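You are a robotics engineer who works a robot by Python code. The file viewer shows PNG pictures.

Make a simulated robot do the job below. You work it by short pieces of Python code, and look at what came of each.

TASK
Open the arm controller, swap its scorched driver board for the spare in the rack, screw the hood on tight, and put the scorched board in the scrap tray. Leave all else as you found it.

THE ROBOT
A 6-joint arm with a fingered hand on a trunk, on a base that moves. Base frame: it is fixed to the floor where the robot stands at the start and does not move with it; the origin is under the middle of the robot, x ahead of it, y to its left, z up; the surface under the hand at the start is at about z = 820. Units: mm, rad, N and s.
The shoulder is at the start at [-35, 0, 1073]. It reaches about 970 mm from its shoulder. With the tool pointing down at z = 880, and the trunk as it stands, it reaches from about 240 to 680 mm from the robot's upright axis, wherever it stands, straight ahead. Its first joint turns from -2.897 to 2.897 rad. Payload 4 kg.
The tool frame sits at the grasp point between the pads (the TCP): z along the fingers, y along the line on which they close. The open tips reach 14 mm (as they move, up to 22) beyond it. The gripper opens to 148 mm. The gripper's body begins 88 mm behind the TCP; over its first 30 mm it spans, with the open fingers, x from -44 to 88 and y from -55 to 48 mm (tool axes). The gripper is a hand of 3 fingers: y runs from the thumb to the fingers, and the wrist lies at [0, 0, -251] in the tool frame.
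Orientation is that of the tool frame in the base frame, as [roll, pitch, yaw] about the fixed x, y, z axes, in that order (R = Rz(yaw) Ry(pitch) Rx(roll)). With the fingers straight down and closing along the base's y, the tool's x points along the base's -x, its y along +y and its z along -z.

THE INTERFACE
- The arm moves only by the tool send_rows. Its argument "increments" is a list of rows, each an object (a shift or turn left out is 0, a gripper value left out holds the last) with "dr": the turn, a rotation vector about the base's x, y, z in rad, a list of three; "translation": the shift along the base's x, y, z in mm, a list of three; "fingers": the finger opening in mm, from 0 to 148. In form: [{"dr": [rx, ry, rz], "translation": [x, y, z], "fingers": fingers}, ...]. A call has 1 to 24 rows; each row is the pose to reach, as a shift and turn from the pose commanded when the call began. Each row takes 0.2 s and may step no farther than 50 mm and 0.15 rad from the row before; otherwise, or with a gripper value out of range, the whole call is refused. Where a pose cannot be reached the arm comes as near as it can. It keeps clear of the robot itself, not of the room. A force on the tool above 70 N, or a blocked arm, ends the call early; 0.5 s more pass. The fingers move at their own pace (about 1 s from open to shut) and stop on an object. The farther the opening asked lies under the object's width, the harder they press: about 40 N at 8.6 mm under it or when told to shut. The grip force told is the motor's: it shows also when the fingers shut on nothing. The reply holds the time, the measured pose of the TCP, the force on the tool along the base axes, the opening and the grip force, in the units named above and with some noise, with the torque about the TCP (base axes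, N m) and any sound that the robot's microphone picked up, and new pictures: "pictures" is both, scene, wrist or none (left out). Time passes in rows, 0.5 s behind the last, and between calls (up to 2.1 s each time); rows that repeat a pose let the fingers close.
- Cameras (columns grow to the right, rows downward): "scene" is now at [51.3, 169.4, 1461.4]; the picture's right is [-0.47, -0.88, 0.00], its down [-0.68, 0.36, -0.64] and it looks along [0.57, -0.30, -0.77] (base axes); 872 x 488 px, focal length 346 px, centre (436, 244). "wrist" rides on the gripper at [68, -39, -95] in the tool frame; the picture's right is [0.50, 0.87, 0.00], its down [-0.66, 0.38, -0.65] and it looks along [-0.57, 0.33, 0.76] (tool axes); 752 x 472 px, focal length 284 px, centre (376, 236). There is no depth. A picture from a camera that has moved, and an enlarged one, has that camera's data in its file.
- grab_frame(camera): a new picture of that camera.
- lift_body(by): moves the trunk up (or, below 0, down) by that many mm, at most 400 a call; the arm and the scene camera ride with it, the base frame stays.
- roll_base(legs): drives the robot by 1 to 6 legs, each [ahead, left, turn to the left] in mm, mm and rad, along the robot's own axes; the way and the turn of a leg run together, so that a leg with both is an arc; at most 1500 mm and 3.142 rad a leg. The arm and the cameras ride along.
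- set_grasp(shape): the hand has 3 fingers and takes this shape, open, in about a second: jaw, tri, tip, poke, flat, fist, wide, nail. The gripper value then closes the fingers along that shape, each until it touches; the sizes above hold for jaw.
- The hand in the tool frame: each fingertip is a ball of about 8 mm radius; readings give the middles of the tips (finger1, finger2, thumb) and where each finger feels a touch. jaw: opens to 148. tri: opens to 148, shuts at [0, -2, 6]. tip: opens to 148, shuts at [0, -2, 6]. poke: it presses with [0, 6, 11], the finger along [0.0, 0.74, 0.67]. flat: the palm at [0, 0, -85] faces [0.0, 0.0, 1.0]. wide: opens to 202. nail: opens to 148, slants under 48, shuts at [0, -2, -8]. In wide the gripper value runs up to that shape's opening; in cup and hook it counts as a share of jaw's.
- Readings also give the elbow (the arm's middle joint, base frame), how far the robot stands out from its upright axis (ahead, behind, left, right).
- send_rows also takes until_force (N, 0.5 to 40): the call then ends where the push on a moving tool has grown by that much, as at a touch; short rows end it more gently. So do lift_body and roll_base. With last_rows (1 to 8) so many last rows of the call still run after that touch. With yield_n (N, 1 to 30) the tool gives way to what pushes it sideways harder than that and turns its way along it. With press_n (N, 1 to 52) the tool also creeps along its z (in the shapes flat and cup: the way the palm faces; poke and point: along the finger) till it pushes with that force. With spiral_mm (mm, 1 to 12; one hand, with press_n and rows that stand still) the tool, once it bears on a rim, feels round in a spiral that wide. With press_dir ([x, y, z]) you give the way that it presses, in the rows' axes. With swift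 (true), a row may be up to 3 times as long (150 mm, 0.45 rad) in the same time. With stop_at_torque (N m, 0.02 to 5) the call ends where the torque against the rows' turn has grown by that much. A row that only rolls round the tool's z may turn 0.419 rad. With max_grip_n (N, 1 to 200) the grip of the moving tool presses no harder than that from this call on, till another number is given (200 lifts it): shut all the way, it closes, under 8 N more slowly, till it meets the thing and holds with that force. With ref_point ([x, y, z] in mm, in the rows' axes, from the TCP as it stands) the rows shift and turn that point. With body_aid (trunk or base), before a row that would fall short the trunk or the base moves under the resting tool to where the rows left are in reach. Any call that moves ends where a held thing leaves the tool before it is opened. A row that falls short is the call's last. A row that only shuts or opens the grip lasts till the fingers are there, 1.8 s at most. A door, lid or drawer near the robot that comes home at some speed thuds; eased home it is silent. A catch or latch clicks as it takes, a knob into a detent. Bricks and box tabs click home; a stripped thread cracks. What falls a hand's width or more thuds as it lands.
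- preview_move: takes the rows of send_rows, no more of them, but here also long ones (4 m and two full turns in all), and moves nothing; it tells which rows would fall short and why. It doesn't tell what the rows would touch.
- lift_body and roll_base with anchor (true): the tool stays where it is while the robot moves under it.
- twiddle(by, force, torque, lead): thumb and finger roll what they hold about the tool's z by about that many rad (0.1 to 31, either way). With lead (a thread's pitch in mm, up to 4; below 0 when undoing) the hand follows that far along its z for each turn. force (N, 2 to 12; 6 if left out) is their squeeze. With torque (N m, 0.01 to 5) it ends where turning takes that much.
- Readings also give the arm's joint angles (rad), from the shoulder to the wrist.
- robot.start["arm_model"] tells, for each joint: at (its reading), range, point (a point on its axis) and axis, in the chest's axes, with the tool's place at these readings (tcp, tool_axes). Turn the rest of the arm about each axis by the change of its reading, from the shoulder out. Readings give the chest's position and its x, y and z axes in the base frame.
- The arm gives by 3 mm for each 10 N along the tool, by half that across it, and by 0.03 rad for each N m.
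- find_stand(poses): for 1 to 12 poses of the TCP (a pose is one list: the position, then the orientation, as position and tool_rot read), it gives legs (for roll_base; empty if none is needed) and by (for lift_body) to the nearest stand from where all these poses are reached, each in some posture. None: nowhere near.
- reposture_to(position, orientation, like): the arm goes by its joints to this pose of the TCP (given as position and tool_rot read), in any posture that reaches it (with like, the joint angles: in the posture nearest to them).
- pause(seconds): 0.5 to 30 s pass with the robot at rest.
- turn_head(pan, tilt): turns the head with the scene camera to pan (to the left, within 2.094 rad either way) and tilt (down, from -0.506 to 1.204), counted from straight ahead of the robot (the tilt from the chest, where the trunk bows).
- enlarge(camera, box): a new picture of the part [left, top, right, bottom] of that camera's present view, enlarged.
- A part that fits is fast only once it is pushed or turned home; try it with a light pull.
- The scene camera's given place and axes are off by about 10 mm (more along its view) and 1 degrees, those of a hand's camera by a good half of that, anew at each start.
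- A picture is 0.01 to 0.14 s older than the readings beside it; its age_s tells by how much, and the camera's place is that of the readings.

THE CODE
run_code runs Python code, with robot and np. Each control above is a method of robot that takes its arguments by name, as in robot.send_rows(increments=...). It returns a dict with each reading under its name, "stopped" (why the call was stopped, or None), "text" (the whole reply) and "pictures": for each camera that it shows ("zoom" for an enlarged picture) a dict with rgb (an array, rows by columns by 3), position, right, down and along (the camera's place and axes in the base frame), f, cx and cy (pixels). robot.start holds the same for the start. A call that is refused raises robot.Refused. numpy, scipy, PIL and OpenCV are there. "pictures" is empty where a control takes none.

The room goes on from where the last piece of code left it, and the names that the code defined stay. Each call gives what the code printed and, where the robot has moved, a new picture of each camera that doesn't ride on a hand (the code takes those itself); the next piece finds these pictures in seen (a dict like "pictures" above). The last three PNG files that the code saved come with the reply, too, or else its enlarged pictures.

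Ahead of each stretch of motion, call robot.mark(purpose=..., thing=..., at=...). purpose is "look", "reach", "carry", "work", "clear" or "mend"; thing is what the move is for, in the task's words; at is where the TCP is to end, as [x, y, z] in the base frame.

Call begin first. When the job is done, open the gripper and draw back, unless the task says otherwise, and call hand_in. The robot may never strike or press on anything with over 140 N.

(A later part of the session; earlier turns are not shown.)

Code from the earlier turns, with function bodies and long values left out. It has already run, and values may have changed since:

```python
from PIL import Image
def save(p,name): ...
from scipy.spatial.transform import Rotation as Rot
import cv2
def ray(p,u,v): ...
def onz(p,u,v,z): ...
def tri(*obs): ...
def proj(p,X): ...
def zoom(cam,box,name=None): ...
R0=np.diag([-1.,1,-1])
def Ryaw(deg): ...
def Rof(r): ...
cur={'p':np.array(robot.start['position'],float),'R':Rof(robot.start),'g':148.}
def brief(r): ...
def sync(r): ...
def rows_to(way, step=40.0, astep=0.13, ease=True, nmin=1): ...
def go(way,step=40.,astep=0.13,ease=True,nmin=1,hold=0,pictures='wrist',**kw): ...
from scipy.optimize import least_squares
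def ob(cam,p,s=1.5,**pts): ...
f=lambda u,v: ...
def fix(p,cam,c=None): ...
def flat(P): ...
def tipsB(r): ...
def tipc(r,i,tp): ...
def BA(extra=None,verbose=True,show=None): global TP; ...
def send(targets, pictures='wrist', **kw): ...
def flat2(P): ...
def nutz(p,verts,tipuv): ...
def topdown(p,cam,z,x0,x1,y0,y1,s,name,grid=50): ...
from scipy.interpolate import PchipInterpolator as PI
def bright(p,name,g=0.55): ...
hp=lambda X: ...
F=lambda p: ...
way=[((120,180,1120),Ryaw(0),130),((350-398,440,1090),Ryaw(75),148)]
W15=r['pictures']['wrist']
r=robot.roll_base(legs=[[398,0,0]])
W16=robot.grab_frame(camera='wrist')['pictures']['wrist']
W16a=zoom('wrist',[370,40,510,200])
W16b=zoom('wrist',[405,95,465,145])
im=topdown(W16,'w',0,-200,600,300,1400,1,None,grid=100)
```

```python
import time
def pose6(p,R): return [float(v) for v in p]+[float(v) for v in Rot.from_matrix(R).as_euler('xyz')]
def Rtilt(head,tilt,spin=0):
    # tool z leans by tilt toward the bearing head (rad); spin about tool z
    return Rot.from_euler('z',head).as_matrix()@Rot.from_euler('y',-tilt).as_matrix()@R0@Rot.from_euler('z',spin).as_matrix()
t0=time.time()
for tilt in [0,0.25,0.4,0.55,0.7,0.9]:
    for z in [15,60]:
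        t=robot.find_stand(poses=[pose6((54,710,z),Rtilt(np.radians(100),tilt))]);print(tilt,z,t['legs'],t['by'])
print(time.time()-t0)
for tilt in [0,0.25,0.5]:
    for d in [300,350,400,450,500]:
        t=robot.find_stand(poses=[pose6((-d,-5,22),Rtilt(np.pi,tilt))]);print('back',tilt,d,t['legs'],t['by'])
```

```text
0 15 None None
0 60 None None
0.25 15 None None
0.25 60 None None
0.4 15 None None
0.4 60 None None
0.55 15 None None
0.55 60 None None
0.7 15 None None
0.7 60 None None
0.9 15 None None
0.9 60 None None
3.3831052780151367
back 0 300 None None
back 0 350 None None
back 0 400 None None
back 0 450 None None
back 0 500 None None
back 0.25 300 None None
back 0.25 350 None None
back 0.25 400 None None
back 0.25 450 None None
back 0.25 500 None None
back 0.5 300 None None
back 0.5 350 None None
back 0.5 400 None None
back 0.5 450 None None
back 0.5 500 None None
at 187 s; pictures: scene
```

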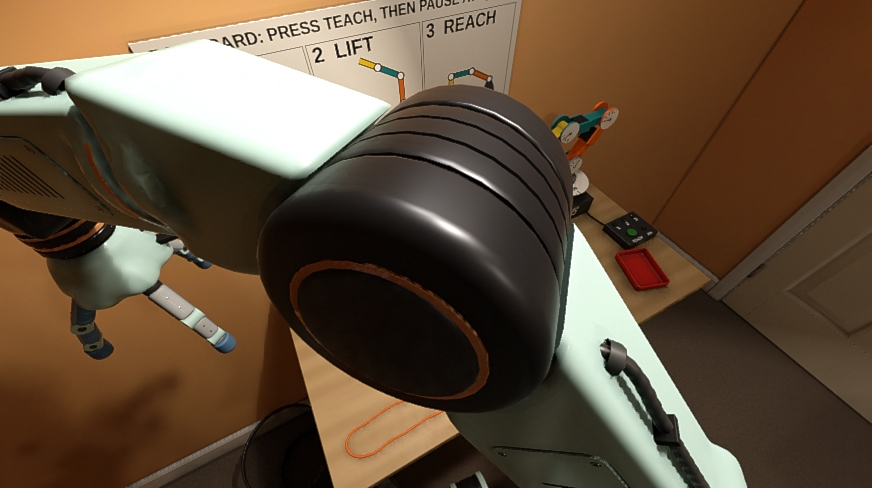

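```python
def prev_pose(p,R):
    row={'translation':[float(v) for v in np.array(p,float)-cur['p']],'dr':[float(v) for v in Rot.from_matrix(R@cur['R'].T).as_rotvec()]}
    return robot.preview_move(increments=[row])
t=prev_pose((350,-50,22),Rtilt(0,0.25));print(t)
for bear in [0,-1.57,3.14]:
  for tilt in [0,0.25,0.5]:
    s=''
    for z in [20,50,80,120,160]:
        s+=' |z%d '%z
        for d in [250,300,350,400,450,500,550]:
            t=robot.find_stand(poses=[pose6((d*np.cos(bear),-5+d*np.sin(bear),z),Rtilt(bear,tilt))])
            s+='.' if t['by'] is None else ('X' if not t['legs'] else 'm')
    print(bear,tilt,s)
```

```text
{'stopped': None, 'text': 'would fall short: row 1 (row 1: joint 4 at its end (1 is at the shoulder); short by 330.0 mm and 0.384 rad; the last pose is in reach with the trunk moved by -200.0 mm; with body_aid the robot looks for a place from which the rows are in reach)\nfingertips at the last pose, as now bent (base frame): [[285.0, -9.0, -1.0], [422.0, -9.0, 35.0], [353.0, -131.0, 17.0]]', 'would fall short': 'row 1 (row 1: joint 4 at its end (1 is at the shoulder); short by 330.0 mm and 0.384 rad; the last pose is in reach with the trunk moved by -200.0 mm; with body_aid the robot looks for a place from which the rows are in reach)', 'fingertips at the last pose, as now bent (base frame)': [[285.0, -9.0, -1.0], [422.0, -9.0, 35.0], [353.0, -131.0, 17.0]], 'pictures': {}}
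0 0  |z20 ....... |z50 ..X.... |z80 ..XX... |z120 XXXXX.. |z160 XXXXXm.
0 0.25  |z20 ..X.... |z50 ..XX... |z80 ..XXX.. |z120 mmXXXX. |z160 XXXXXXX
0 0.5  |z20 ....... |z50 ..XX... |z80 ..XXX.. |z120 ..XXXX. |z160 mXXXXXX
-1.57 0  |z20 ....... |z50 ..X.... |z80 ..XX... |z120 XXXXXmm |z160 XXXXmmm
-1.57 0.25  |z20 ....... |z50 ..X.... |z80 ..XXX.. |z120 mmXXXXm |z160 XXXXXmm
-1.57 0.5  |z20 ....... |z50 ....... |z80 ..XXX.. |z120 ..XXXXX |z160 mmXXXXX
3.14 0  |z20 ....... |z50 ....... |z80 ....... |z120 mmmmmmm |z160 mmmmmmm
3.14 0.25  |z20 ....... |z50 ....... |z80 ....... |z120 m.mm.mm |z160 mmmmmmm
3.14 0.5  |z20 ....... |z50 ....... |z80 ....... |z120 ....... |z160 mmmmmmm
at 187 s; pictures: scene
```

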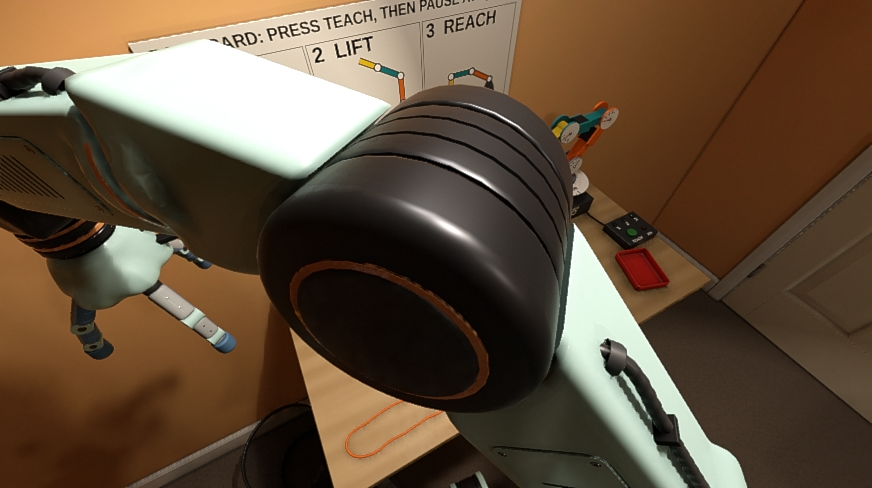

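```python
def flat3(P): return flat(P)+[(P['hFL'][2]-906.8)/0.3]
P=BA(flat3,show=['stud','hFL','hFR','hBL','hBR','hbFL','hbFR','r1','pFL','pFR','pBL','fFL','fFR','fBL','fBR'])
HD=np.radians(9.6);N=np.array([np.cos(HD),np.sin(HD),0]);U=np.array([-np.sin(HD),np.cos(HD),0]);Z=np.array([0,0,1.])
def Rlean(deg,th=-80.4): return Rot.from_rotvec(-U*np.radians(deg)).as_matrix()@Ryaw(th)
print(Rlean(7)[:,2])
STUD=P['stud'].copy()
robot.mark(purpose='reach',thing='hood of the arm controller',at=[596,167,898])
tgt=STUD*[1,1,0]+N*4+Z*962
way=[((500,260,1040),Ryaw(-30),100),(tgt,Rlean(7),88)]
rows=rows_to(way,astep=0.14)[0];print(len(rows),robot.preview_move(increments=rows)['text'])
r=go(way,astep=0.14);print(r['stands out'])
W17r=r;W17=r['pictures']['wrist'];save(W17,'a.png');W17a=zoom('wrist',[250,90,530,300],'b.png')
for k in ['stud','hFR','hBR','hFL','hBL']: print(k,proj(fix(W17a,'w'),P[k]).round(0),proj(fix(W17,'w'),P[k]).round(0))
```

```text
cost 31.978525165601354 198
w [-2.0292  5.1552  4.7201 -0.0122 -0.0074 -0.0019] [0.5318 0.8696 1.1888 0.0021 0.0021 0.0033]
s [-2.4015 -4.5946 -8.2465 -0.0061 -0.0118  0.0143] [4.7014 3.7518 2.1997 0.0046 0.006  0.0032]
tip [ 2.26893237 -0.22115649] [0.53695125 1.2217447 ]
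fBL [493.8 -42.  844.1] [1.1 0.5 1.5]
fBR [497.  -63.2 844.1] [1.2 0.5 1.6]
fFL [477.7 -44.8 843.6] [1.1 0.5 1.6]
fFR [480.8 -65.8 844. ] [1.1 0.5 1.6]
hBL [597.9 244.  906.9] [1.  0.9 0.4]
hBR [624.3  97.4 906.8] [0.7 0.7 0.4]
hFL [544.7 234.2 906.8] [1.2 0.9 0.3]
hFR [569.4  87.6 906.6] [0.6 0.5 0.5]
hbFL [544.2 234.3 871.2] [1.3 1.  1.1]
hbFR [569.6  88.1 871.3] [0.7 0.6 0.9]
pBL [495.4 -37.5 828.3] [1.1 0.5 1.6]
pFL [474.4 -41.2 827.6] [1.1 0.6 1.6]
pFR [479.  -70.1 827.6] [1.2 0.5 1.8]
r1 [446.7   7.3 827.1] [0.8 0.8 0.9]
stud [584.4 165.5 921.1] [0.8 0.7 0.7]
big w hFR [-0.1  2.8]
big w hFR [-2.2 -1.9]
big w hBR [-2.3 -1.8]
[ 0.12016269  0.020324   -0.99254615]
21 every row is in reach
fingertips at the last pose, as now bent (base frame): [[619.0, 243.0, 962.0], [643.0, 103.0, 962.0], [512.0, 152.0, 947.0]]
{'t': 192.1, 'position': [591.0, 164.6, 961.8], 'tool_rot': [3.025, -0.002, 1.735], 'force': [-0.1, -0.3, -0.1], 'wrist_torque': [-0.01, 0.0, 0.02], 'finger_gap': 88.1, 'finger_force': 0.1, 'fingertips': [[45.0, 26.7, 5.9], [-45.5, 25.7, 7.0], [-0.3, -52.5, 5.7]], 'stopped': None}
[643.0, 302.0, 353.0, 260.0]
stud [318. 146.] [364. 155.]
hFR [110. 290.] [272. 219.]
hBR [285. 344.] [349. 243.]
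hFL [ 379. -365.] [391. -72.]
hBL [ 624. -159.] [500.  19.]
at 192 s; pictures: scene, a.png, b.png
```

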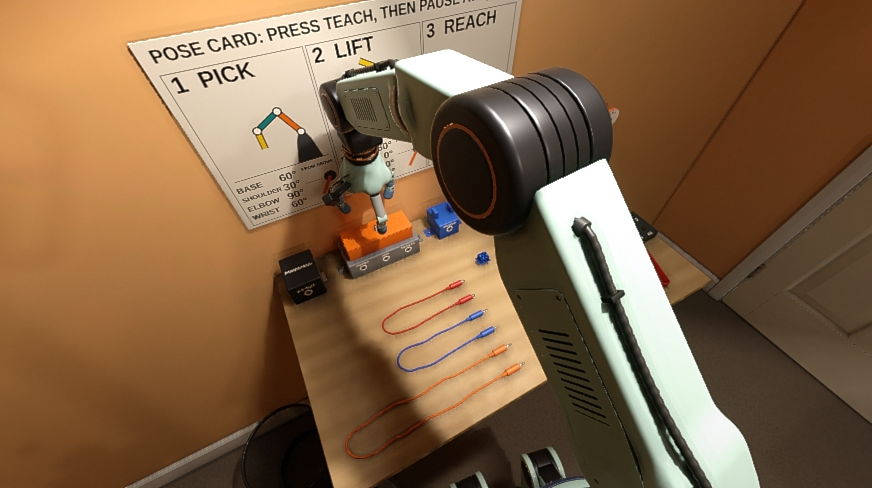

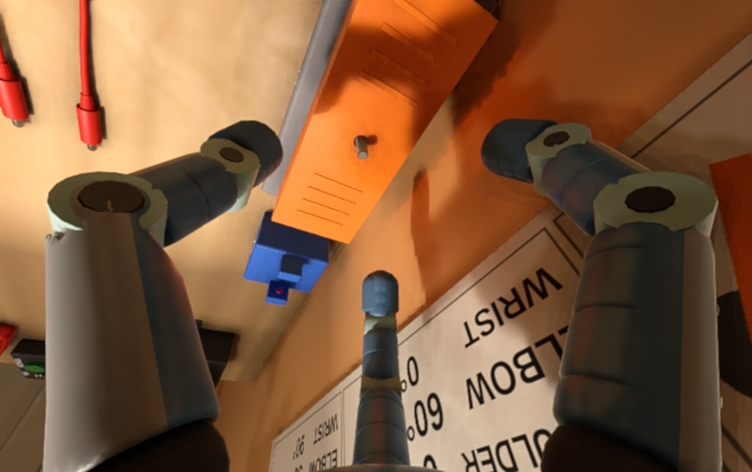

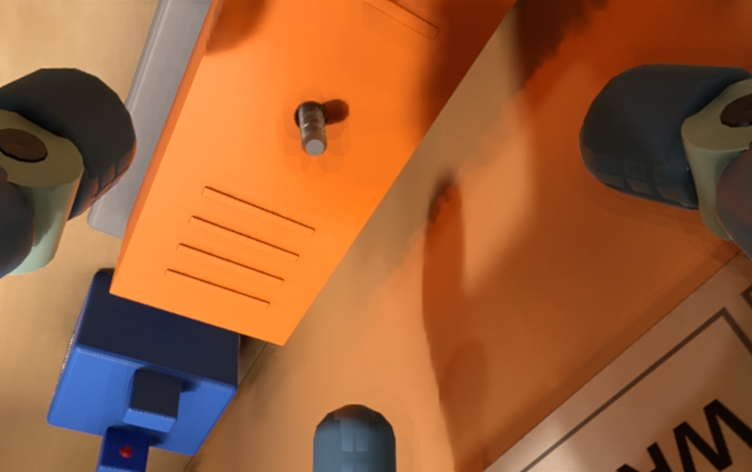

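```python
ob('w',W17a,2,stud=(315,146),hFR=(110,292),hBR=(284,346))
off=np.array(W17r['position'])-cur['p'];print('off',off)
G=STUD*[1,1,0]+N*12.0+Z*900.5-np.r_[off[:2]*0.6,0]
p0=cur['p'].copy()
T=[(p0+(G-p0)*[0.6,0.6,0.13],None,None),(p0+(G-p0)*[1,1,0.33],None,None)]+[(G+Z*h,None,None) for h in (30,20,11,5,1,0)]
r=send(T,until_force=5);print(r['stands out'])
W18r=r;W18=r['pictures']['wrist'];save(W18,'a.png')
if not r['stopped']:
    r=send([(cur['p'],None,70)]*3,max_grip_n=10);print(r['text'])
    W19r=r;W19=r['pictures']['wrist'];save(W19,'b.png');S19=zoom('scene',[320,185,440,290],'c.png')
```

```text
off [ 2.67186684 -1.54709841 -0.2       ]
{'t': 195.1, 'position': [597.5, 168.2, 901.9], 'tool_rot': [3.023, -0.002, 1.737], 'force': [0.4, 0.1, 1.0], 'wrist_torque': [0.02, 0.03, 0.02], 'finger_gap': 88.1, 'finger_force': 0.0, 'fingertips': [[45.0, 26.7, 5.9], [-45.5, 25.7, 7.0], [-0.3, -52.5, 5.7]], 'stopped': None}
[649.0, 302.0, 352.0, 260.0]
{'t': 196.8, 'position': [597.3, 168.3, 902.0], 'tool_rot': [3.023, -0.001, 1.739], 'force': [-1.4, -0.4, -0.4], 'wrist_torque': [-0.02, 0.03, -0.01], 'finger_gap': 72.3, 'finger_force': 7.3, 'fingertips': [[33.5, 20.7, 5.3], [-33.0, 20.2, 4.7], [0.2, -46.4, 6.0]], 'stopped': None}
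t: 196.8
position: [597.3, 168.3, 902.0]
tool_rot: [3.023, -0.001, 1.739]
force: [-1.4, -0.4, -0.4]
mean force: [-1.0, -0.36, -0.13]
wrist_torque: [-0.02, 0.03, -0.01]
finger_gap: 72.3
finger_force: 7.3
shape: tip
fingertips: [[33.5, 20.7, 5.3], [-33.0, 20.2, 4.7], [0.2, -46.4, 6.0]]
touch: [[33.7, 14.8, 4.1], [-32.7, 15.3, 3.7], [0.1, -42.9, 5.7]]
joint angles: [-0.278, 0.688, 0.0, 1.248, -0.07, 0.927, 0.138]
elbow: [264.2, 68.5, 1292.2]
joints allow a turn about the tool's z of: [2.793, -3.142]
trunk travel left (down, up): [-225.0, 92.0]
robot x, y, heading: [-1.9, -1.2, -0.005]
stands out: [647.0, 302.0, 352.0, 260.0]
chest position: [-63.9, -0.8, 1077.9]
chest axes: [[0.9857, -0.0048, -0.1685], [0.0049, 1.0, 0.0], [0.1685, -0.0008, 0.9857]]
head pan, tilt: [-0.302, 0.874]
at 197 s; pictures: scene, a.png, b.png, c.png
```

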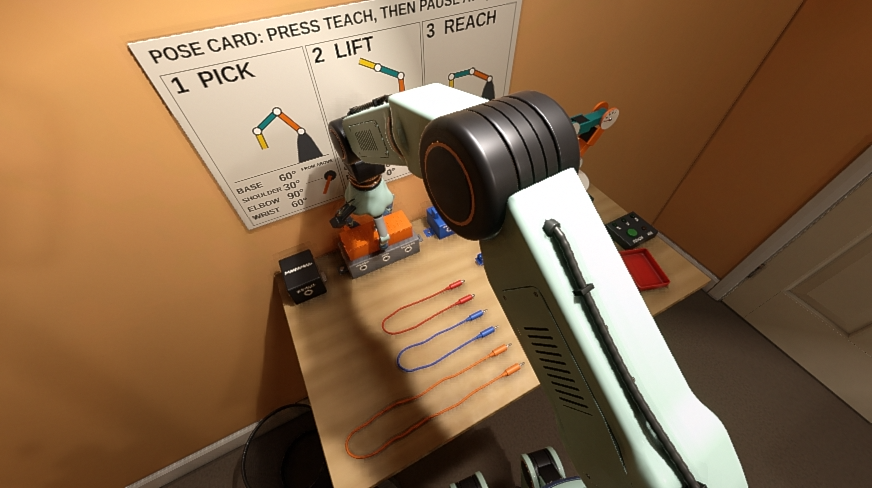

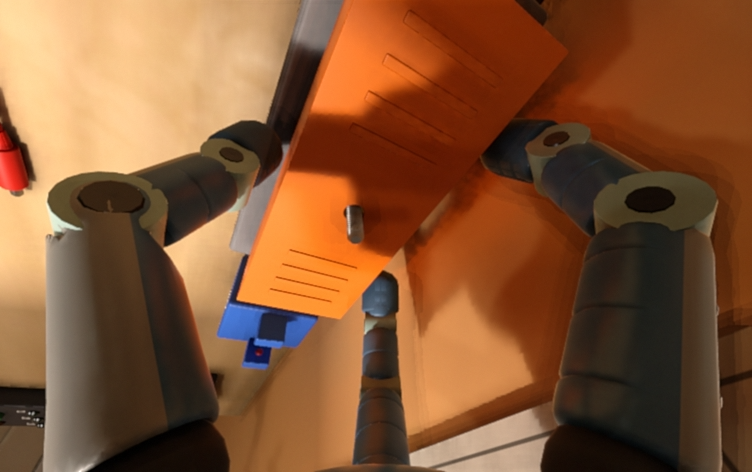

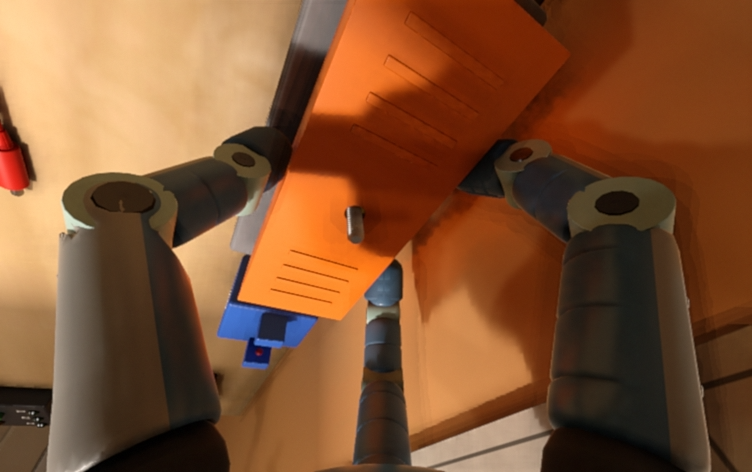

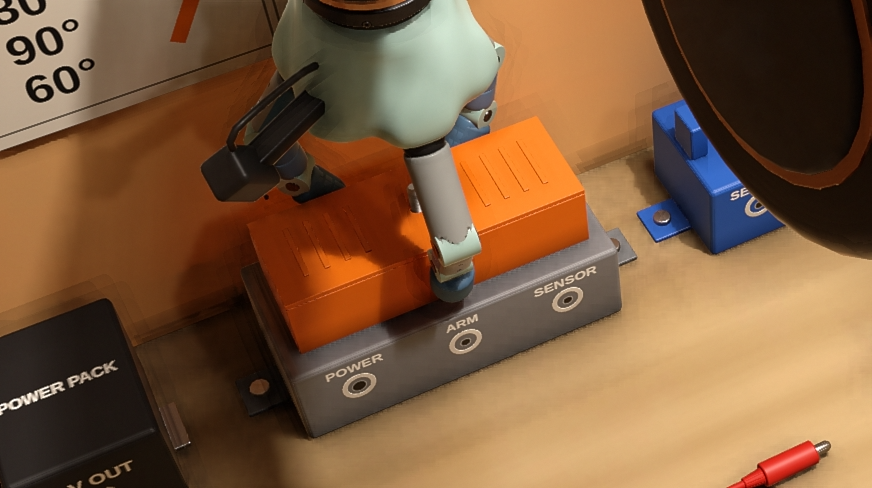

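```python
robot.mark(purpose='carry',thing='hood of the arm controller',at=[422,-183,853])
HOODG=dict(p=np.array(W19r['position']),R=Rof(W19r),cmd=cur['p'].copy())
W19a=zoom('wrist',[220,150,440,330]);W19b=zoom('wrist',[400,0,620,138])
p0=cur['p'].copy()
r=send([(p0+Z*h,None,None) for h in (2,6,12,20,29,38,47,55,61,64)],until_force=6);print(r['text'])
W20r=r;W20=r['pictures']['wrist'];save(W20,'a.png');S20=zoom('scene',[320,175,440,290],'b.png')
```

```text
{'t': 200.1, 'position': [597.3, 167.9, 966.3], 'tool_rot': [3.021, -0.002, 1.736], 'force': [0.7, 0.1, -0.3], 'wrist_torque': [-0.04, -0.02, 0.06], 'finger_gap': 70.8, 'finger_force': 2.7, 'fingertips': [[33.0, 22.3, 5.8], [-33.5, 21.8, 6.2], [0.2, -46.4, 6.0]], 'stopped': None}
t: 200.1
position: [597.3, 167.9, 966.3]
tool_rot: [3.021, -0.002, 1.736]
force: [0.7, 0.1, -0.3]
wrist_torque: [-0.04, -0.02, 0.06]
finger_gap: 70.8
finger_force: 2.7
shape: tip
fingertips: [[33.0, 22.3, 5.8], [-33.5, 21.8, 6.2], [0.2, -46.4, 6.0]]
touch: [[33.3, 15.6, 4.6], [-32.7, 16.2, 5.0], [0.0, -41.2, 7.2]]
joint angles: [-0.283, 0.62, 0.0, 1.182, -0.066, 1.059, 0.134]
elbow: [247.3, 67.7, 1314.5]
joints allow a turn about the tool's z of: [2.793, -3.142]
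trunk travel left (down, up): [-225.0, 92.0]
robot x, y, heading: [-1.9, -1.2, -0.005]
stands out: [648.0, 302.0, 353.0, 260.0]
chest position: [-63.8, -0.7, 1077.9]
chest axes: [[0.9857, -0.0048, -0.1687], [0.0049, 1.0, 0.0], [0.1687, -0.0008, 0.9857]]
head pan, tilt: [-0.302, 0.874]
at 200 s; pictures: scene, a.png, b.png
```

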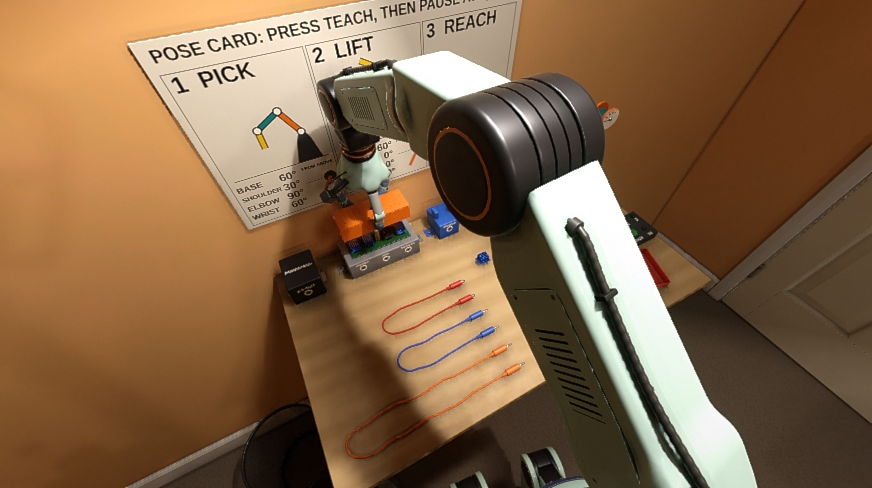

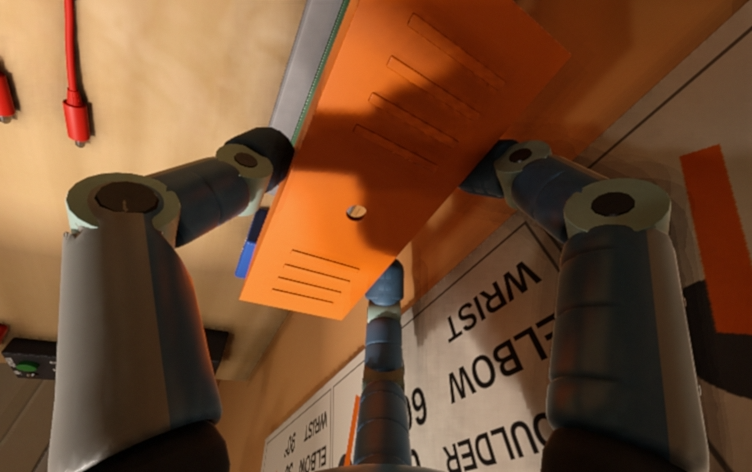

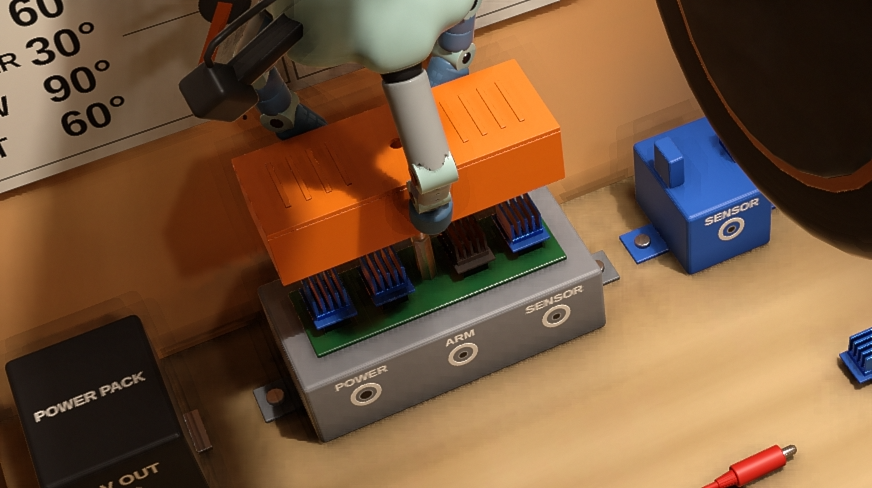

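```python
HP=np.array([420.,-185,0])
p0=cur['p'].copy()
path=PI([0,2,5,9,12,15],[p0,p0+[-14,-8,5],[530,70,965],[440,-130,930],[421,-182,890],[420,-185,864]])
T=[(path(i),None,66.5) for i in range(1,16)]
r=send(T,max_grip_n=10,pictures='none')
if not r['stopped']:
    r=send([(HP+Z*z,None,None) for z in np.arange(861,843,-1.3)],until_force=2.5);print(r['text'])
W21r=r;W21=robot.grab_frame(camera='wrist')['pictures']['wrist'];save(W21,'a.png')
S21=zoom('scene',[335,205,430,280],'b.png')
```

```text
Traceback (most recent call last):
  File "code52", line 6, in <module>
    r=send(T,max_grip_n=10,pictures='none')
  File "code16", line 10, in send
    r=robot.send_rows(increments=rows,pictures=pictures,**kw)
Refused: row 6 steps farther than a row can; nothing moved
at 200 s; pictures: scene
```

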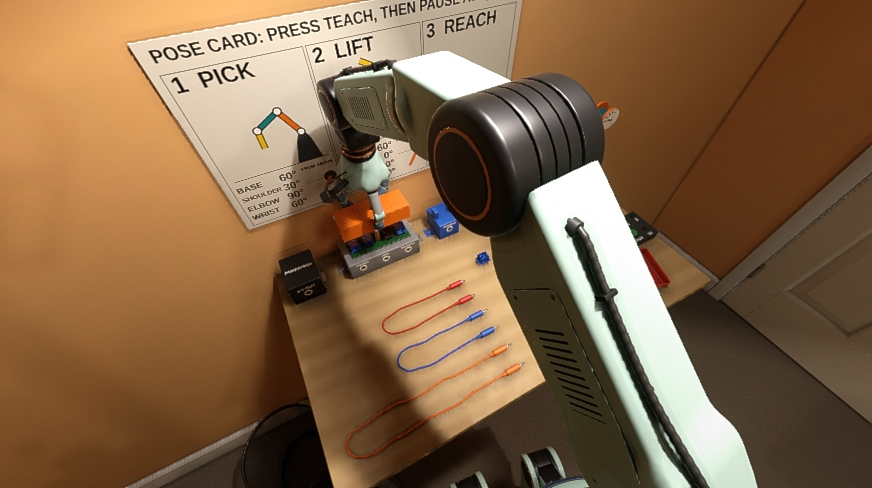

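```python
def spline(pts,vmax=35.,n=None):
    pts=np.array(pts,float);d=np.r_[0,np.cumsum(np.linalg.norm(np.diff(pts,axis=0),axis=1))]
    f=PI(d,pts);s=np.linspace(0,d[-1],400);q=f(s);L=np.r_[0,np.cumsum(np.linalg.norm(np.diff(q,axis=0),axis=1))]
    if n is None: n=int(np.ceil(L[-1]/vmax+2.2))
    w=np.ones(n)
    if n>=6: w[0]=.25;w[1]=.65;w[-1]=.2;w[-2]=.5;w[-3]=.85
    a=np.cumsum(w)/w.sum()
    return [f(np.interp(x*L[-1],L,s)) for x in a],a
pts,_=spline([p0,p0+[-14,-8,5],[530,70,965],[440,-130,930],[421,-182,890],[420,-185,864]],32)
r=send([(p,None,66.5) for p in pts],max_grip_n=10,pictures='none')
if not r['stopped']:
    r=send([(HP+Z*z,None,None) for z in np.arange(861,843,-1.3)],until_force=2.5);print(r['text'])
W21r=r;W21=robot.grab_frame(camera='wrist')['pictures']['wrist'];save(W21,'a.png')
S21=zoom('scene',[335,205,430,280],'b.png')
```

```text
{'t': 203.7, 'position': [422.1, -185.4, 862.7], 'tool_rot': [3.022, -0.003, 1.737], 'force': [-0.4, 1.2, -0.7], 'wrist_torque': [-0.04, 0.04, -0.01], 'finger_gap': 68.3, 'finger_force': 8.9, 'fingertips': [[30.3, 19.7, 5.0], [-28.6, 19.9, 5.1], [0.2, -46.4, 6.0]], 'stopped': None}
{'t': 206.1, 'position': [422.8, -185.2, 852.9], 'tool_rot': [3.022, -0.003, 1.737], 'force': [0.1, -1.0, 0.1], 'wrist_torque': [0.04, 0.04, -0.06], 'finger_gap': 68.6, 'finger_force': 10.2, 'fingertips': [[30.3, 19.7, 5.0], [-29.4, 19.1, 5.2], [0.2, -46.4, 6.0]], 'stopped': "stopped in row 10: the force on the tool changed by as much as was asked; the commanded pose now lies on the row's line, as far along as the tool got"}
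t: 206.1
position: [422.8, -185.2, 852.9]
tool_rot: [3.022, -0.003, 1.737]
force: [0.1, -1.0, 0.1]
wrist_torque: [0.04, 0.04, -0.06]
finger_gap: 68.6
finger_force: 10.2
shape: tip
fingertips: [[30.3, 19.7, 5.0], [-29.4, 19.1, 5.2], [0.2, -46.4, 6.0]]
touch: [[30.1, 13.6, 3.8], [-30.7, 13.2, 5.0], [-0.4, -42.2, 6.6]]
joint angles: [0.424, 0.435, 0.0, 1.941, 0.276, 0.531, -0.819]
elbow: [193.6, -81.8, 1364.1]
joints allow a turn about the tool's z of: [3.84, -2.094]
trunk travel left (down, up): [-225.0, 92.0]
robot x, y, heading: [-1.9, -1.2, -0.005]
stands out: [474.0, 302.0, 353.0, 260.0]
chest position: [-63.8, -0.8, 1077.9]
chest axes: [[0.9857, -0.0048, -0.1686], [0.0049, 1.0, 0.0], [0.1686, -0.0008, 0.9857]]
head pan, tilt: [-0.302, 0.874]
stopped in row 10: the force on the tool changed by as much as was asked; the commanded pose now lies on the row's line, as far along as the tool got
at 206 s; pictures: scene, a.png, b.png
```

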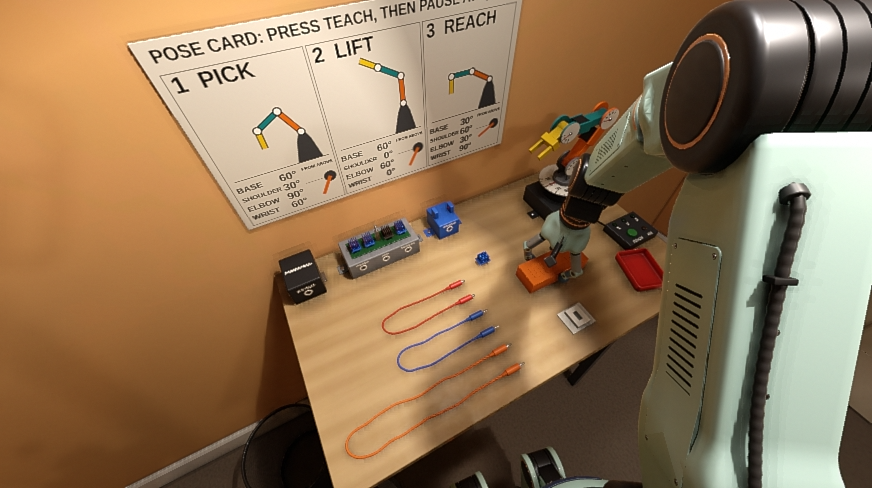

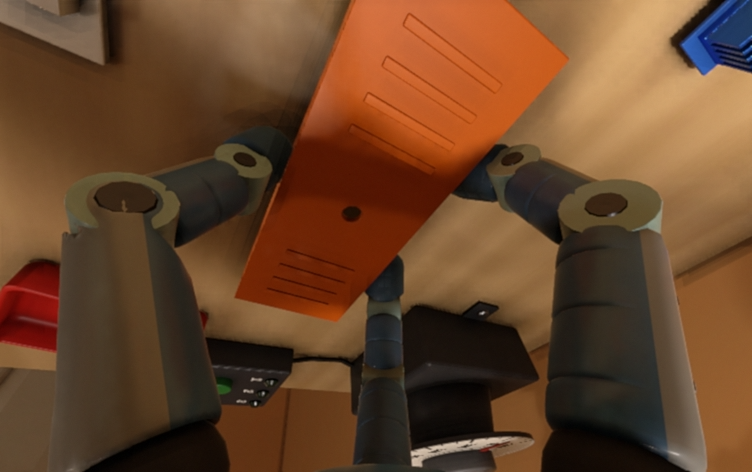

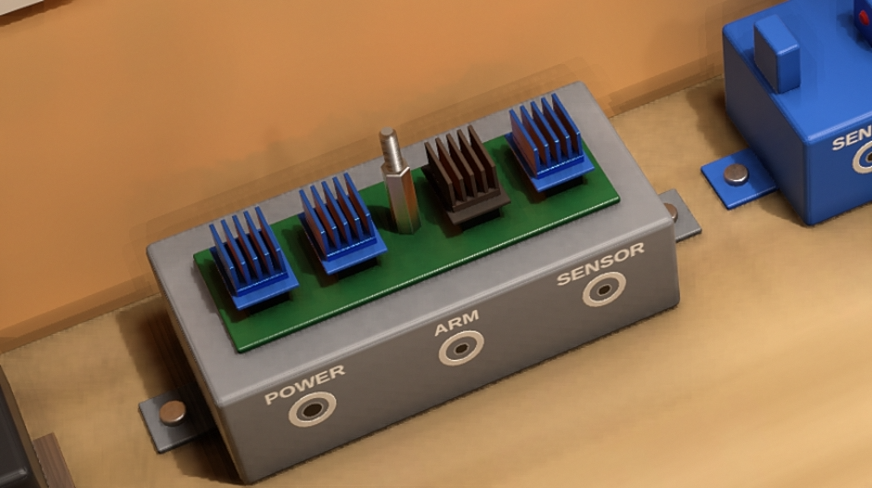

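```python
W21a=zoom('wrist',[640,0,752,90],'a.png')
S21b=zoom('scene',[372,215,412,245],'b.png')
S21c=zoom('scene',[462,243,502,273],'c.png')
```

```text
at 206 s; pictures: a.png, b.png, c.png
```

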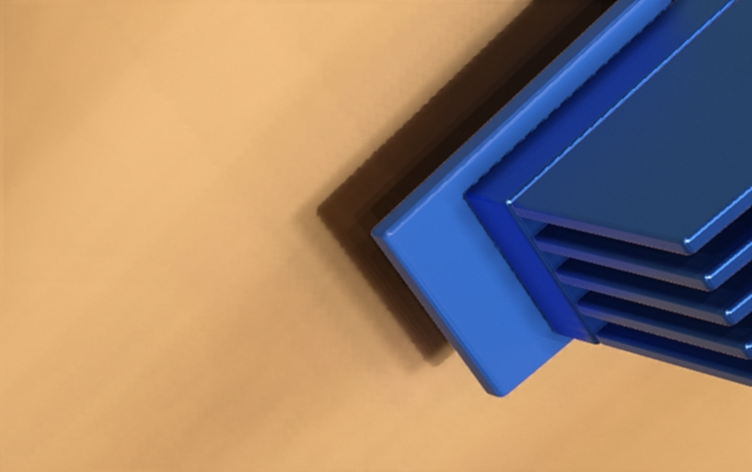

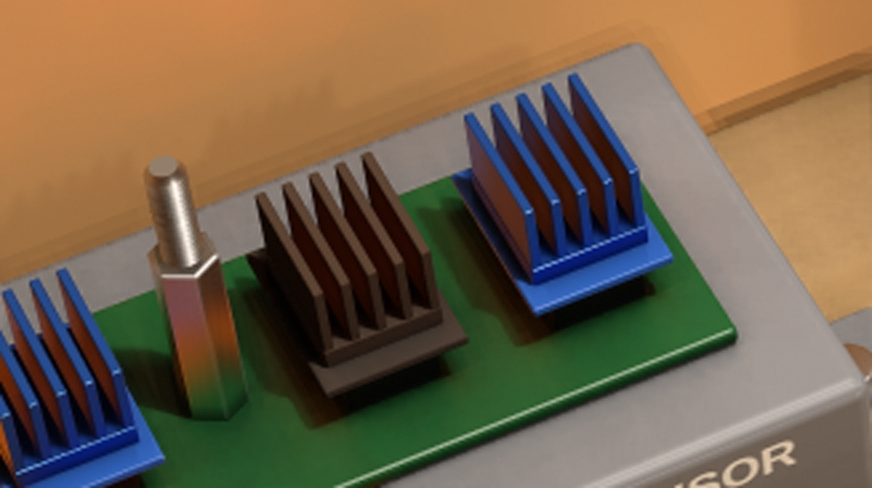

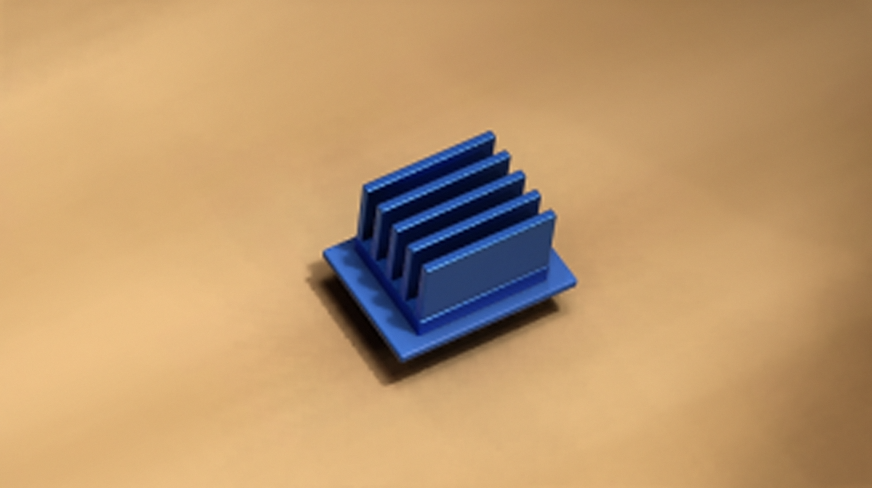

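```python
HOODP=dict(p=np.array(W21r['position']),R=Rof(W21r))
q=fix(S21b,'s');d=STUD-onz(q,163,166,STUD[2]);print(d)
for z in (896,899,902):
    c=np.mean([onz(q,u,v,z) for u,v in [(261,197),(370,155),(430,250),(320,290)]],0)+d;print(z,(c-STUD)@N,(c-STUD)@U)
robot.mark(purpose='clear',thing='hood of the arm controller',at=[422,-185,905])
p0=cur['p'].copy()
r=send([(p0,None,78),(p0,None,88),(p0+Z*6,None,88),(p0+Z*22,None,88),(p0+Z*45,None,88)],pictures='none')
B3=STUD*[1,1,0]-U*21
robot.mark(purpose='reach',thing='scorched driver board',at=list(B3+N*12+Z*899))
p0=cur['p'].copy();Rs=cur['R'].copy()
pts,a=spline([p0,p0+[10,15,30],[520,20,965],B3+N*2+Z*950],40)
r=send([(p,Rlean(7-4*x),88-32*x) for p,x in zip(pts,a)]);print(r['stands out'])
W22r=r;W22=r['pictures']['wrist'];save(W22,'a.png');W22a=zoom('wrist',[290,80,470,250],'b.png')
```

```text
[-0.2732668  -1.29009554  0.        ]
896 1.3672846585724139 -23.604166086194283
899 -1.3381534100687695 -22.921584027755898
902 -4.043591478709841 -22.23900196931753
{'t': 208.2, 'position': [421.7, -184.7, 897.7], 'tool_rot': [3.021, -0.001, 1.738], 'force': [0.9, 1.2, -0.2], 'wrist_torque': [0.01, -0.03, 0.0], 'finger_gap': 88.3, 'finger_force': 0.1, 'fingertips': [[44.3, 25.9, 5.7], [-44.5, 26.0, 5.5], [-0.5, -51.3, 5.8]], 'stopped': None}
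{'t': 211.1, 'position': [588.5, 145.7, 950.5], 'tool_rot': [3.086, 0.009, 1.736], 'force': [-0.3, 0.1, 0.3], 'wrist_torque': [-0.02, 0.01, -0.01], 'finger_gap': 56.9, 'finger_force': 0.0, 'fingertips': [[31.2, 18.7, 6.1], [-31.6, 17.5, 6.4], [0.2, -36.0, 6.4]], 'stopped': None}
[640.0, 302.0, 353.0, 260.0]
at 211 s; pictures: scene, a.png, b.png
```

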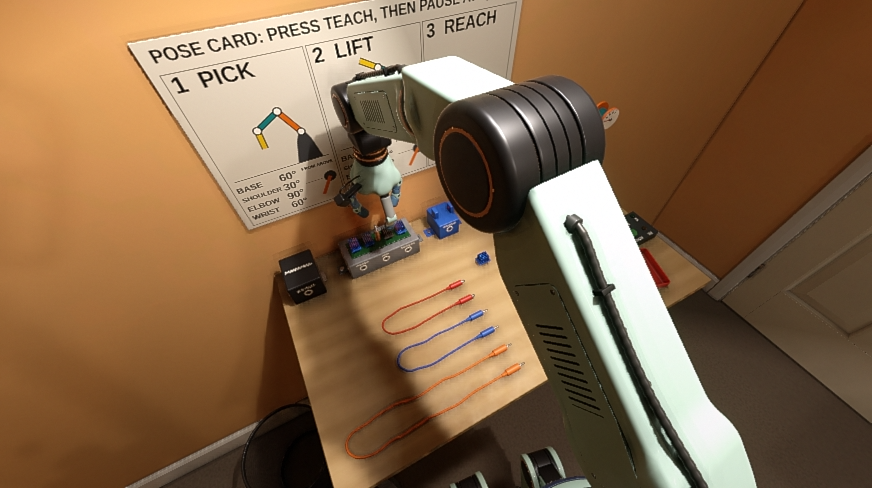

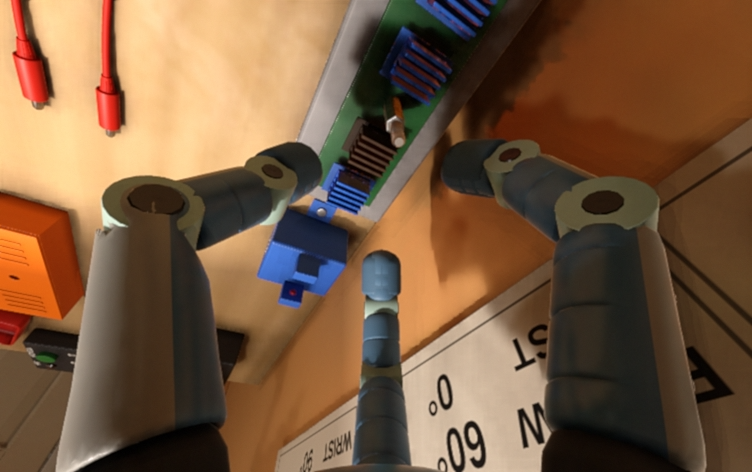

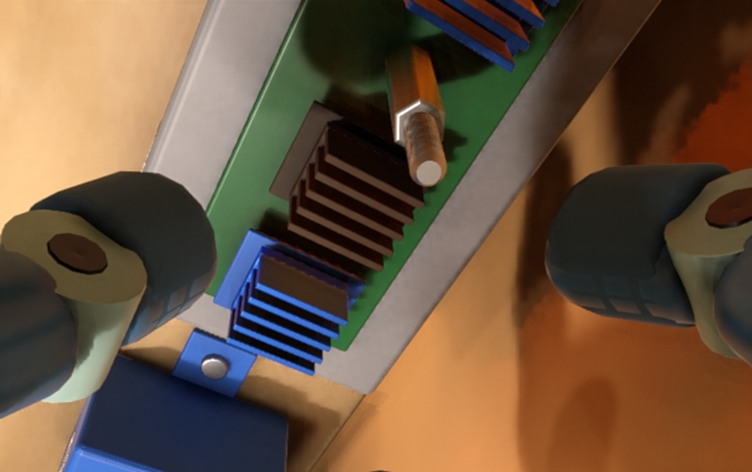

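```python
W22b=zoom('wrist',[315,108,415,218]);bright(W22b,'a.png',0.7)
W22c=zoom('wrist',[372,15,482,115]);bright(W22c,'b.png',0.7)
def up(p,name,box,s,g=0.7):
    im=(255*(np.asarray(p['rgb'])/255.)**g).astype(np.uint8)
    l,t,r_,b=box;im=cv2.resize(im[t:b,l:r_],None,fx=s,fy=s,interpolation=cv2.INTER_CUBIC);Image.fromarray(im).save(name)
    q=dict(p);q['f']=p['f']*s;q['cx']=(p['cx']-l)*s;q['cy']=(p['cy']-t)*s;q['rgb']=im;return q
W22d=up(W22b,'c.png',(170,20,560,472),2)
```

```text
at 211 s; pictures: a.png, b.png, c.png
```

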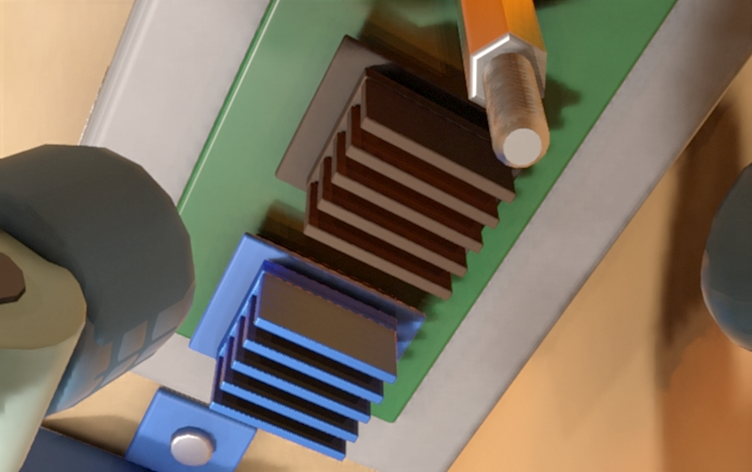

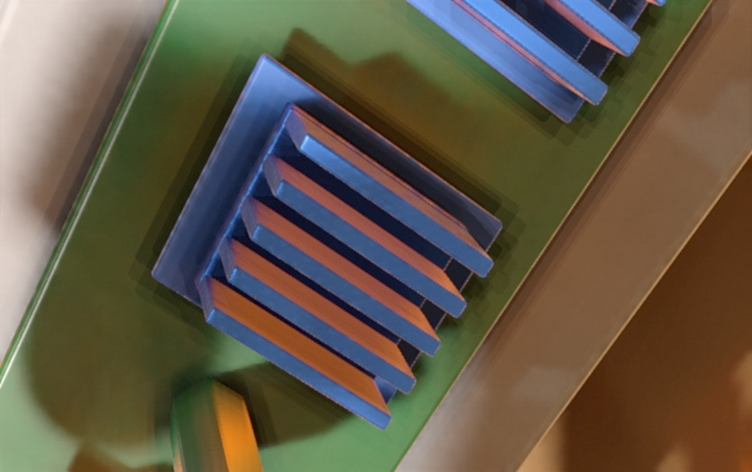

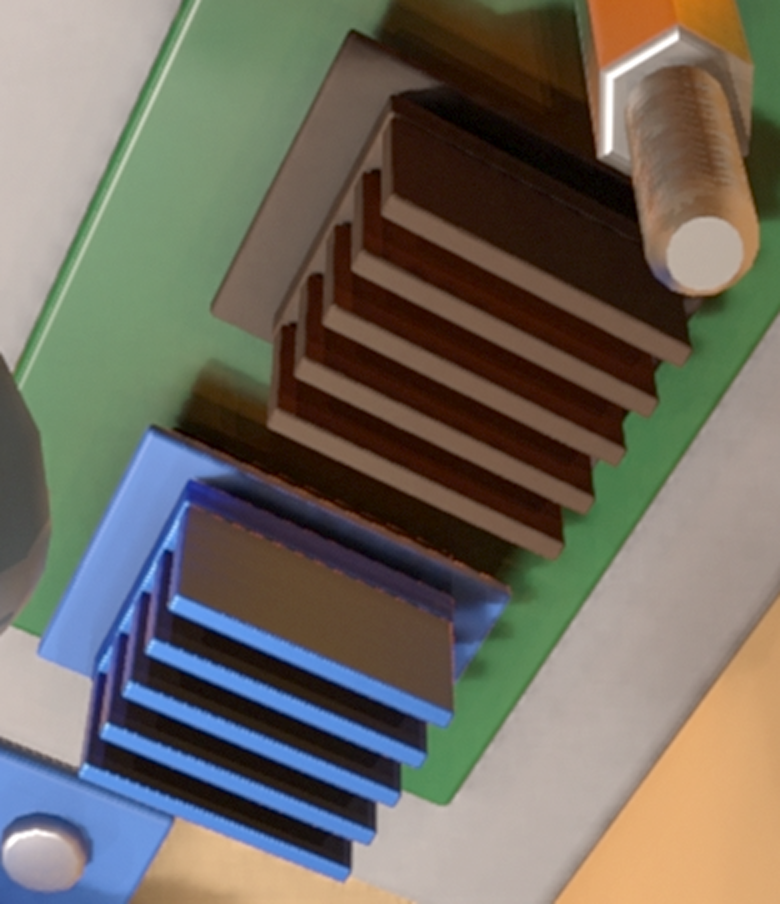

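```python
def bpt(c,yaw,dims,key):
    L,Wd,PL,PW,PH=dims
    n=np.array([np.cos(yaw),np.sin(yaw),0]);u=np.array([-np.sin(yaw),np.cos(yaw),0])
    sn=-1 if key[1]=='F' else 1;su=1 if key[2]=='L' else -1
    return c+(n*sn*L/2+u*su*Wd/2 if key[0]=='f' else n*sn*PL/2+u*su*PW/2-Z*PH)
O=[(W22d,'w',3,dict(fFL=(390,193),fBL=(693,348),fBR=(555,559),fFR=(266,425),pFL=(352,32),pFR=(210,313)),3),
   (W22d,'w',4,dict(fFL=(176,594),fBL=(453,713),fBR=(346,883),fFR=(78,776),pFL=(152,428),pFR=(37,654),pBL=(513,592)),3),
   (W22c,'w',2,dict(fFL=(306,137),fBL=(494,263),fBR=(386,430),fFR=(206,319),pFL=(264,54),pFR=(151,273),pBL=(503,221)),2),
   (S21b,'s',3,dict(fBL=(256,195),fBR=(373,152),fFR=(433,248),fFL=(313,292),pFL=(330,393),pFR=(468,337)),3),
   (S21b,'s',4,dict(fBL=(465,116),fBR=(578,73),fFR=(640,167),fFL=(523,212),pFL=(537,311),pFR=(673,256),pBL=(453,175)),3)]
def unpack(x): return x[:3],x[3],x[4],x[5],x[6],x[7:12],x[12:14],x[14]
def cen(x,k):
    s,yaw,zt,u3,u4,dims,so,n0=unpack(x)
    n=np.array([np.cos(yaw),np.sin(yaw),0]);u=np.array([-np.sin(yaw),np.cos(yaw),0])
    return np.r_[s[:2],zt]+u*{3:-u3,4:-u4,2:u3,1:u4}[k]+n*n0
def res(x):
    s,yaw,zt,u3,u4,dims,so,n0=unpack(x);r=[]
    for p,cam,k,pts,sg in O:
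        for key,uv in pts.items(): r+=list((proj(fix(p,cam),bpt(cen(x,k),yaw,dims,key))+(so if cam=='s' else 0)-uv)/sg)
    r+=list((proj(fix(W22d,'w'),s)-(704,253))/2)+list((proj(fix(S21b,'s'),s)+so-(163,166))/2)+list((s-STUD)/0.8)+[n0/0.3]
    return r
f=least_squares(res,np.r_[STUD,HD,898,22,55,21.5,16.5,29,22,16,0,0,0]);XB=f.x;print(f.cost,XB.round(2),np.degrees(XB[3]));print(np.sqrt(np.diag(np.linalg.inv(f.jac.T@f.jac))).round(2))
C3=cen(XB,3);print(C3,cen(XB,4));DIMS=XB[7:12]
q=fix(W22d,'w')
for z in (903,904,905): print([((onz(q,u,v,z)-XB[:3])[:2]).round(1) for u,v in [(680,28),(602,72),(600,160),(752,66)]])
```

```text
12.952542696654008 [584.28 164.06 921.71   0.18 898.2   22.91  54.75  21.53  17.42  29.61  21.75  15.69 -17.6    4.8   -0.02] 10.136947053043691
[0.22 0.16 0.55 0.   0.63 0.12 0.24 0.14 0.13 0.19 0.16 0.19 2.33 1.65 0.14]
[588.288748   141.5023149  898.19613067] [593.8923949  110.16069582 898.19613067]
[array([-2.7,  3.5]), array([-4.5, -1.1]), array([-1.2, -5. ]), array([2. , 4.4])]
[array([-3. ,  3.7]), array([-4.8, -0.9]), array([-1.6, -4.8]), array([1.6, 4.7])]
[array([-3.3,  3.9]), array([-5.1, -0.6]), array([-1.9, -4.5]), array([1.3, 4.9])]
at 211 s; pictures: none, as the robot has not moved
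```

```python
ob('w',W22d,3,stud=(704,253))
HD=np.radians(9.9);N=np.array([np.cos(HD),np.sin(HD),0]);U=np.array([-np.sin(HD),np.cos(HD),0])
C3=np.array([588.3,142.0,898.2])
off=np.array(W22r['position'])-cur['p'];print('off',off)
RB=Ryaw(9.9-90)
G=C3*[1,1,0]+N*11+Z*899.0
Gc=G-np.r_[off[:2]*0.6,0.5]
p0=cur['p'].copy()
T=[(p0+(Gc-p0)*[0.55,0.55,0.14],Rlean(1.5,-80.2),54),(p0+(Gc-p0)*[1,1,0.36],RB,52)]+[(Gc+Z*h,RB,52) for h in (24,16,9,4,1,0)]
r=send(T,until_force=3);print(r['text']);print('err',(np.array(r['position'])-G)@N,(np.array(r['position'])-G)@U)
W23r=r;W23=zoom('wrist',[260,110,520,320],'a.png');S23=zoom('scene',[350,195,430,260],'b.png')
```

```text
off [-1.35828476  0.59235586  0.5       ]
{'t': 213.8, 'position': [598.2, 143.6, 897.1], 'tool_rot': [3.136, -0.002, 1.748], 'force': [0.3, 0.2, -0.2], 'wrist_torque': [-0.01, -0.01, 0.02], 'finger_gap': 50.7, 'finger_force': 0.1, 'fingertips': [[29.2, 17.1, 5.8], [-29.0, 16.6, 4.4], [-0.5, -34.3, 5.9]], 'stopped': None}
t: 213.8
position: [598.2, 143.6, 897.1]
tool_rot: [3.136, -0.002, 1.748]
force: [0.3, 0.2, -0.2]
wrist_torque: [-0.01, -0.01, 0.02]
finger_gap: 50.7
finger_force: 0.1
shape: tip
fingertips: [[29.2, 17.1, 5.8], [-29.0, 16.6, 4.4], [-0.5, -34.3, 5.9]]
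joint angles: [-0.236, 0.761, 0.0, 1.103, -0.042, 1.108, 0.07]
elbow: [280.7, 65.0, 1267.1]
joints allow a turn about the tool's z of: [2.793, -2.967]
trunk travel left (down, up): [-225.0, 92.0]
robot x, y, heading: [-1.9, -1.2, -0.005]
stands out: [652.0, 302.0, 352.0, 260.0]
chest position: [-63.8, -0.8, 1077.9]
chest axes: [[0.9857, -0.0048, -0.1686], [0.0049, 1.0, 0.0], [0.1686, -0.0008, 0.9857]]
head pan, tilt: [-0.302, 0.874]
err -0.9723311106205532 -0.12592317091853283
at 214 s; pictures: scene, a.png, b.png
```

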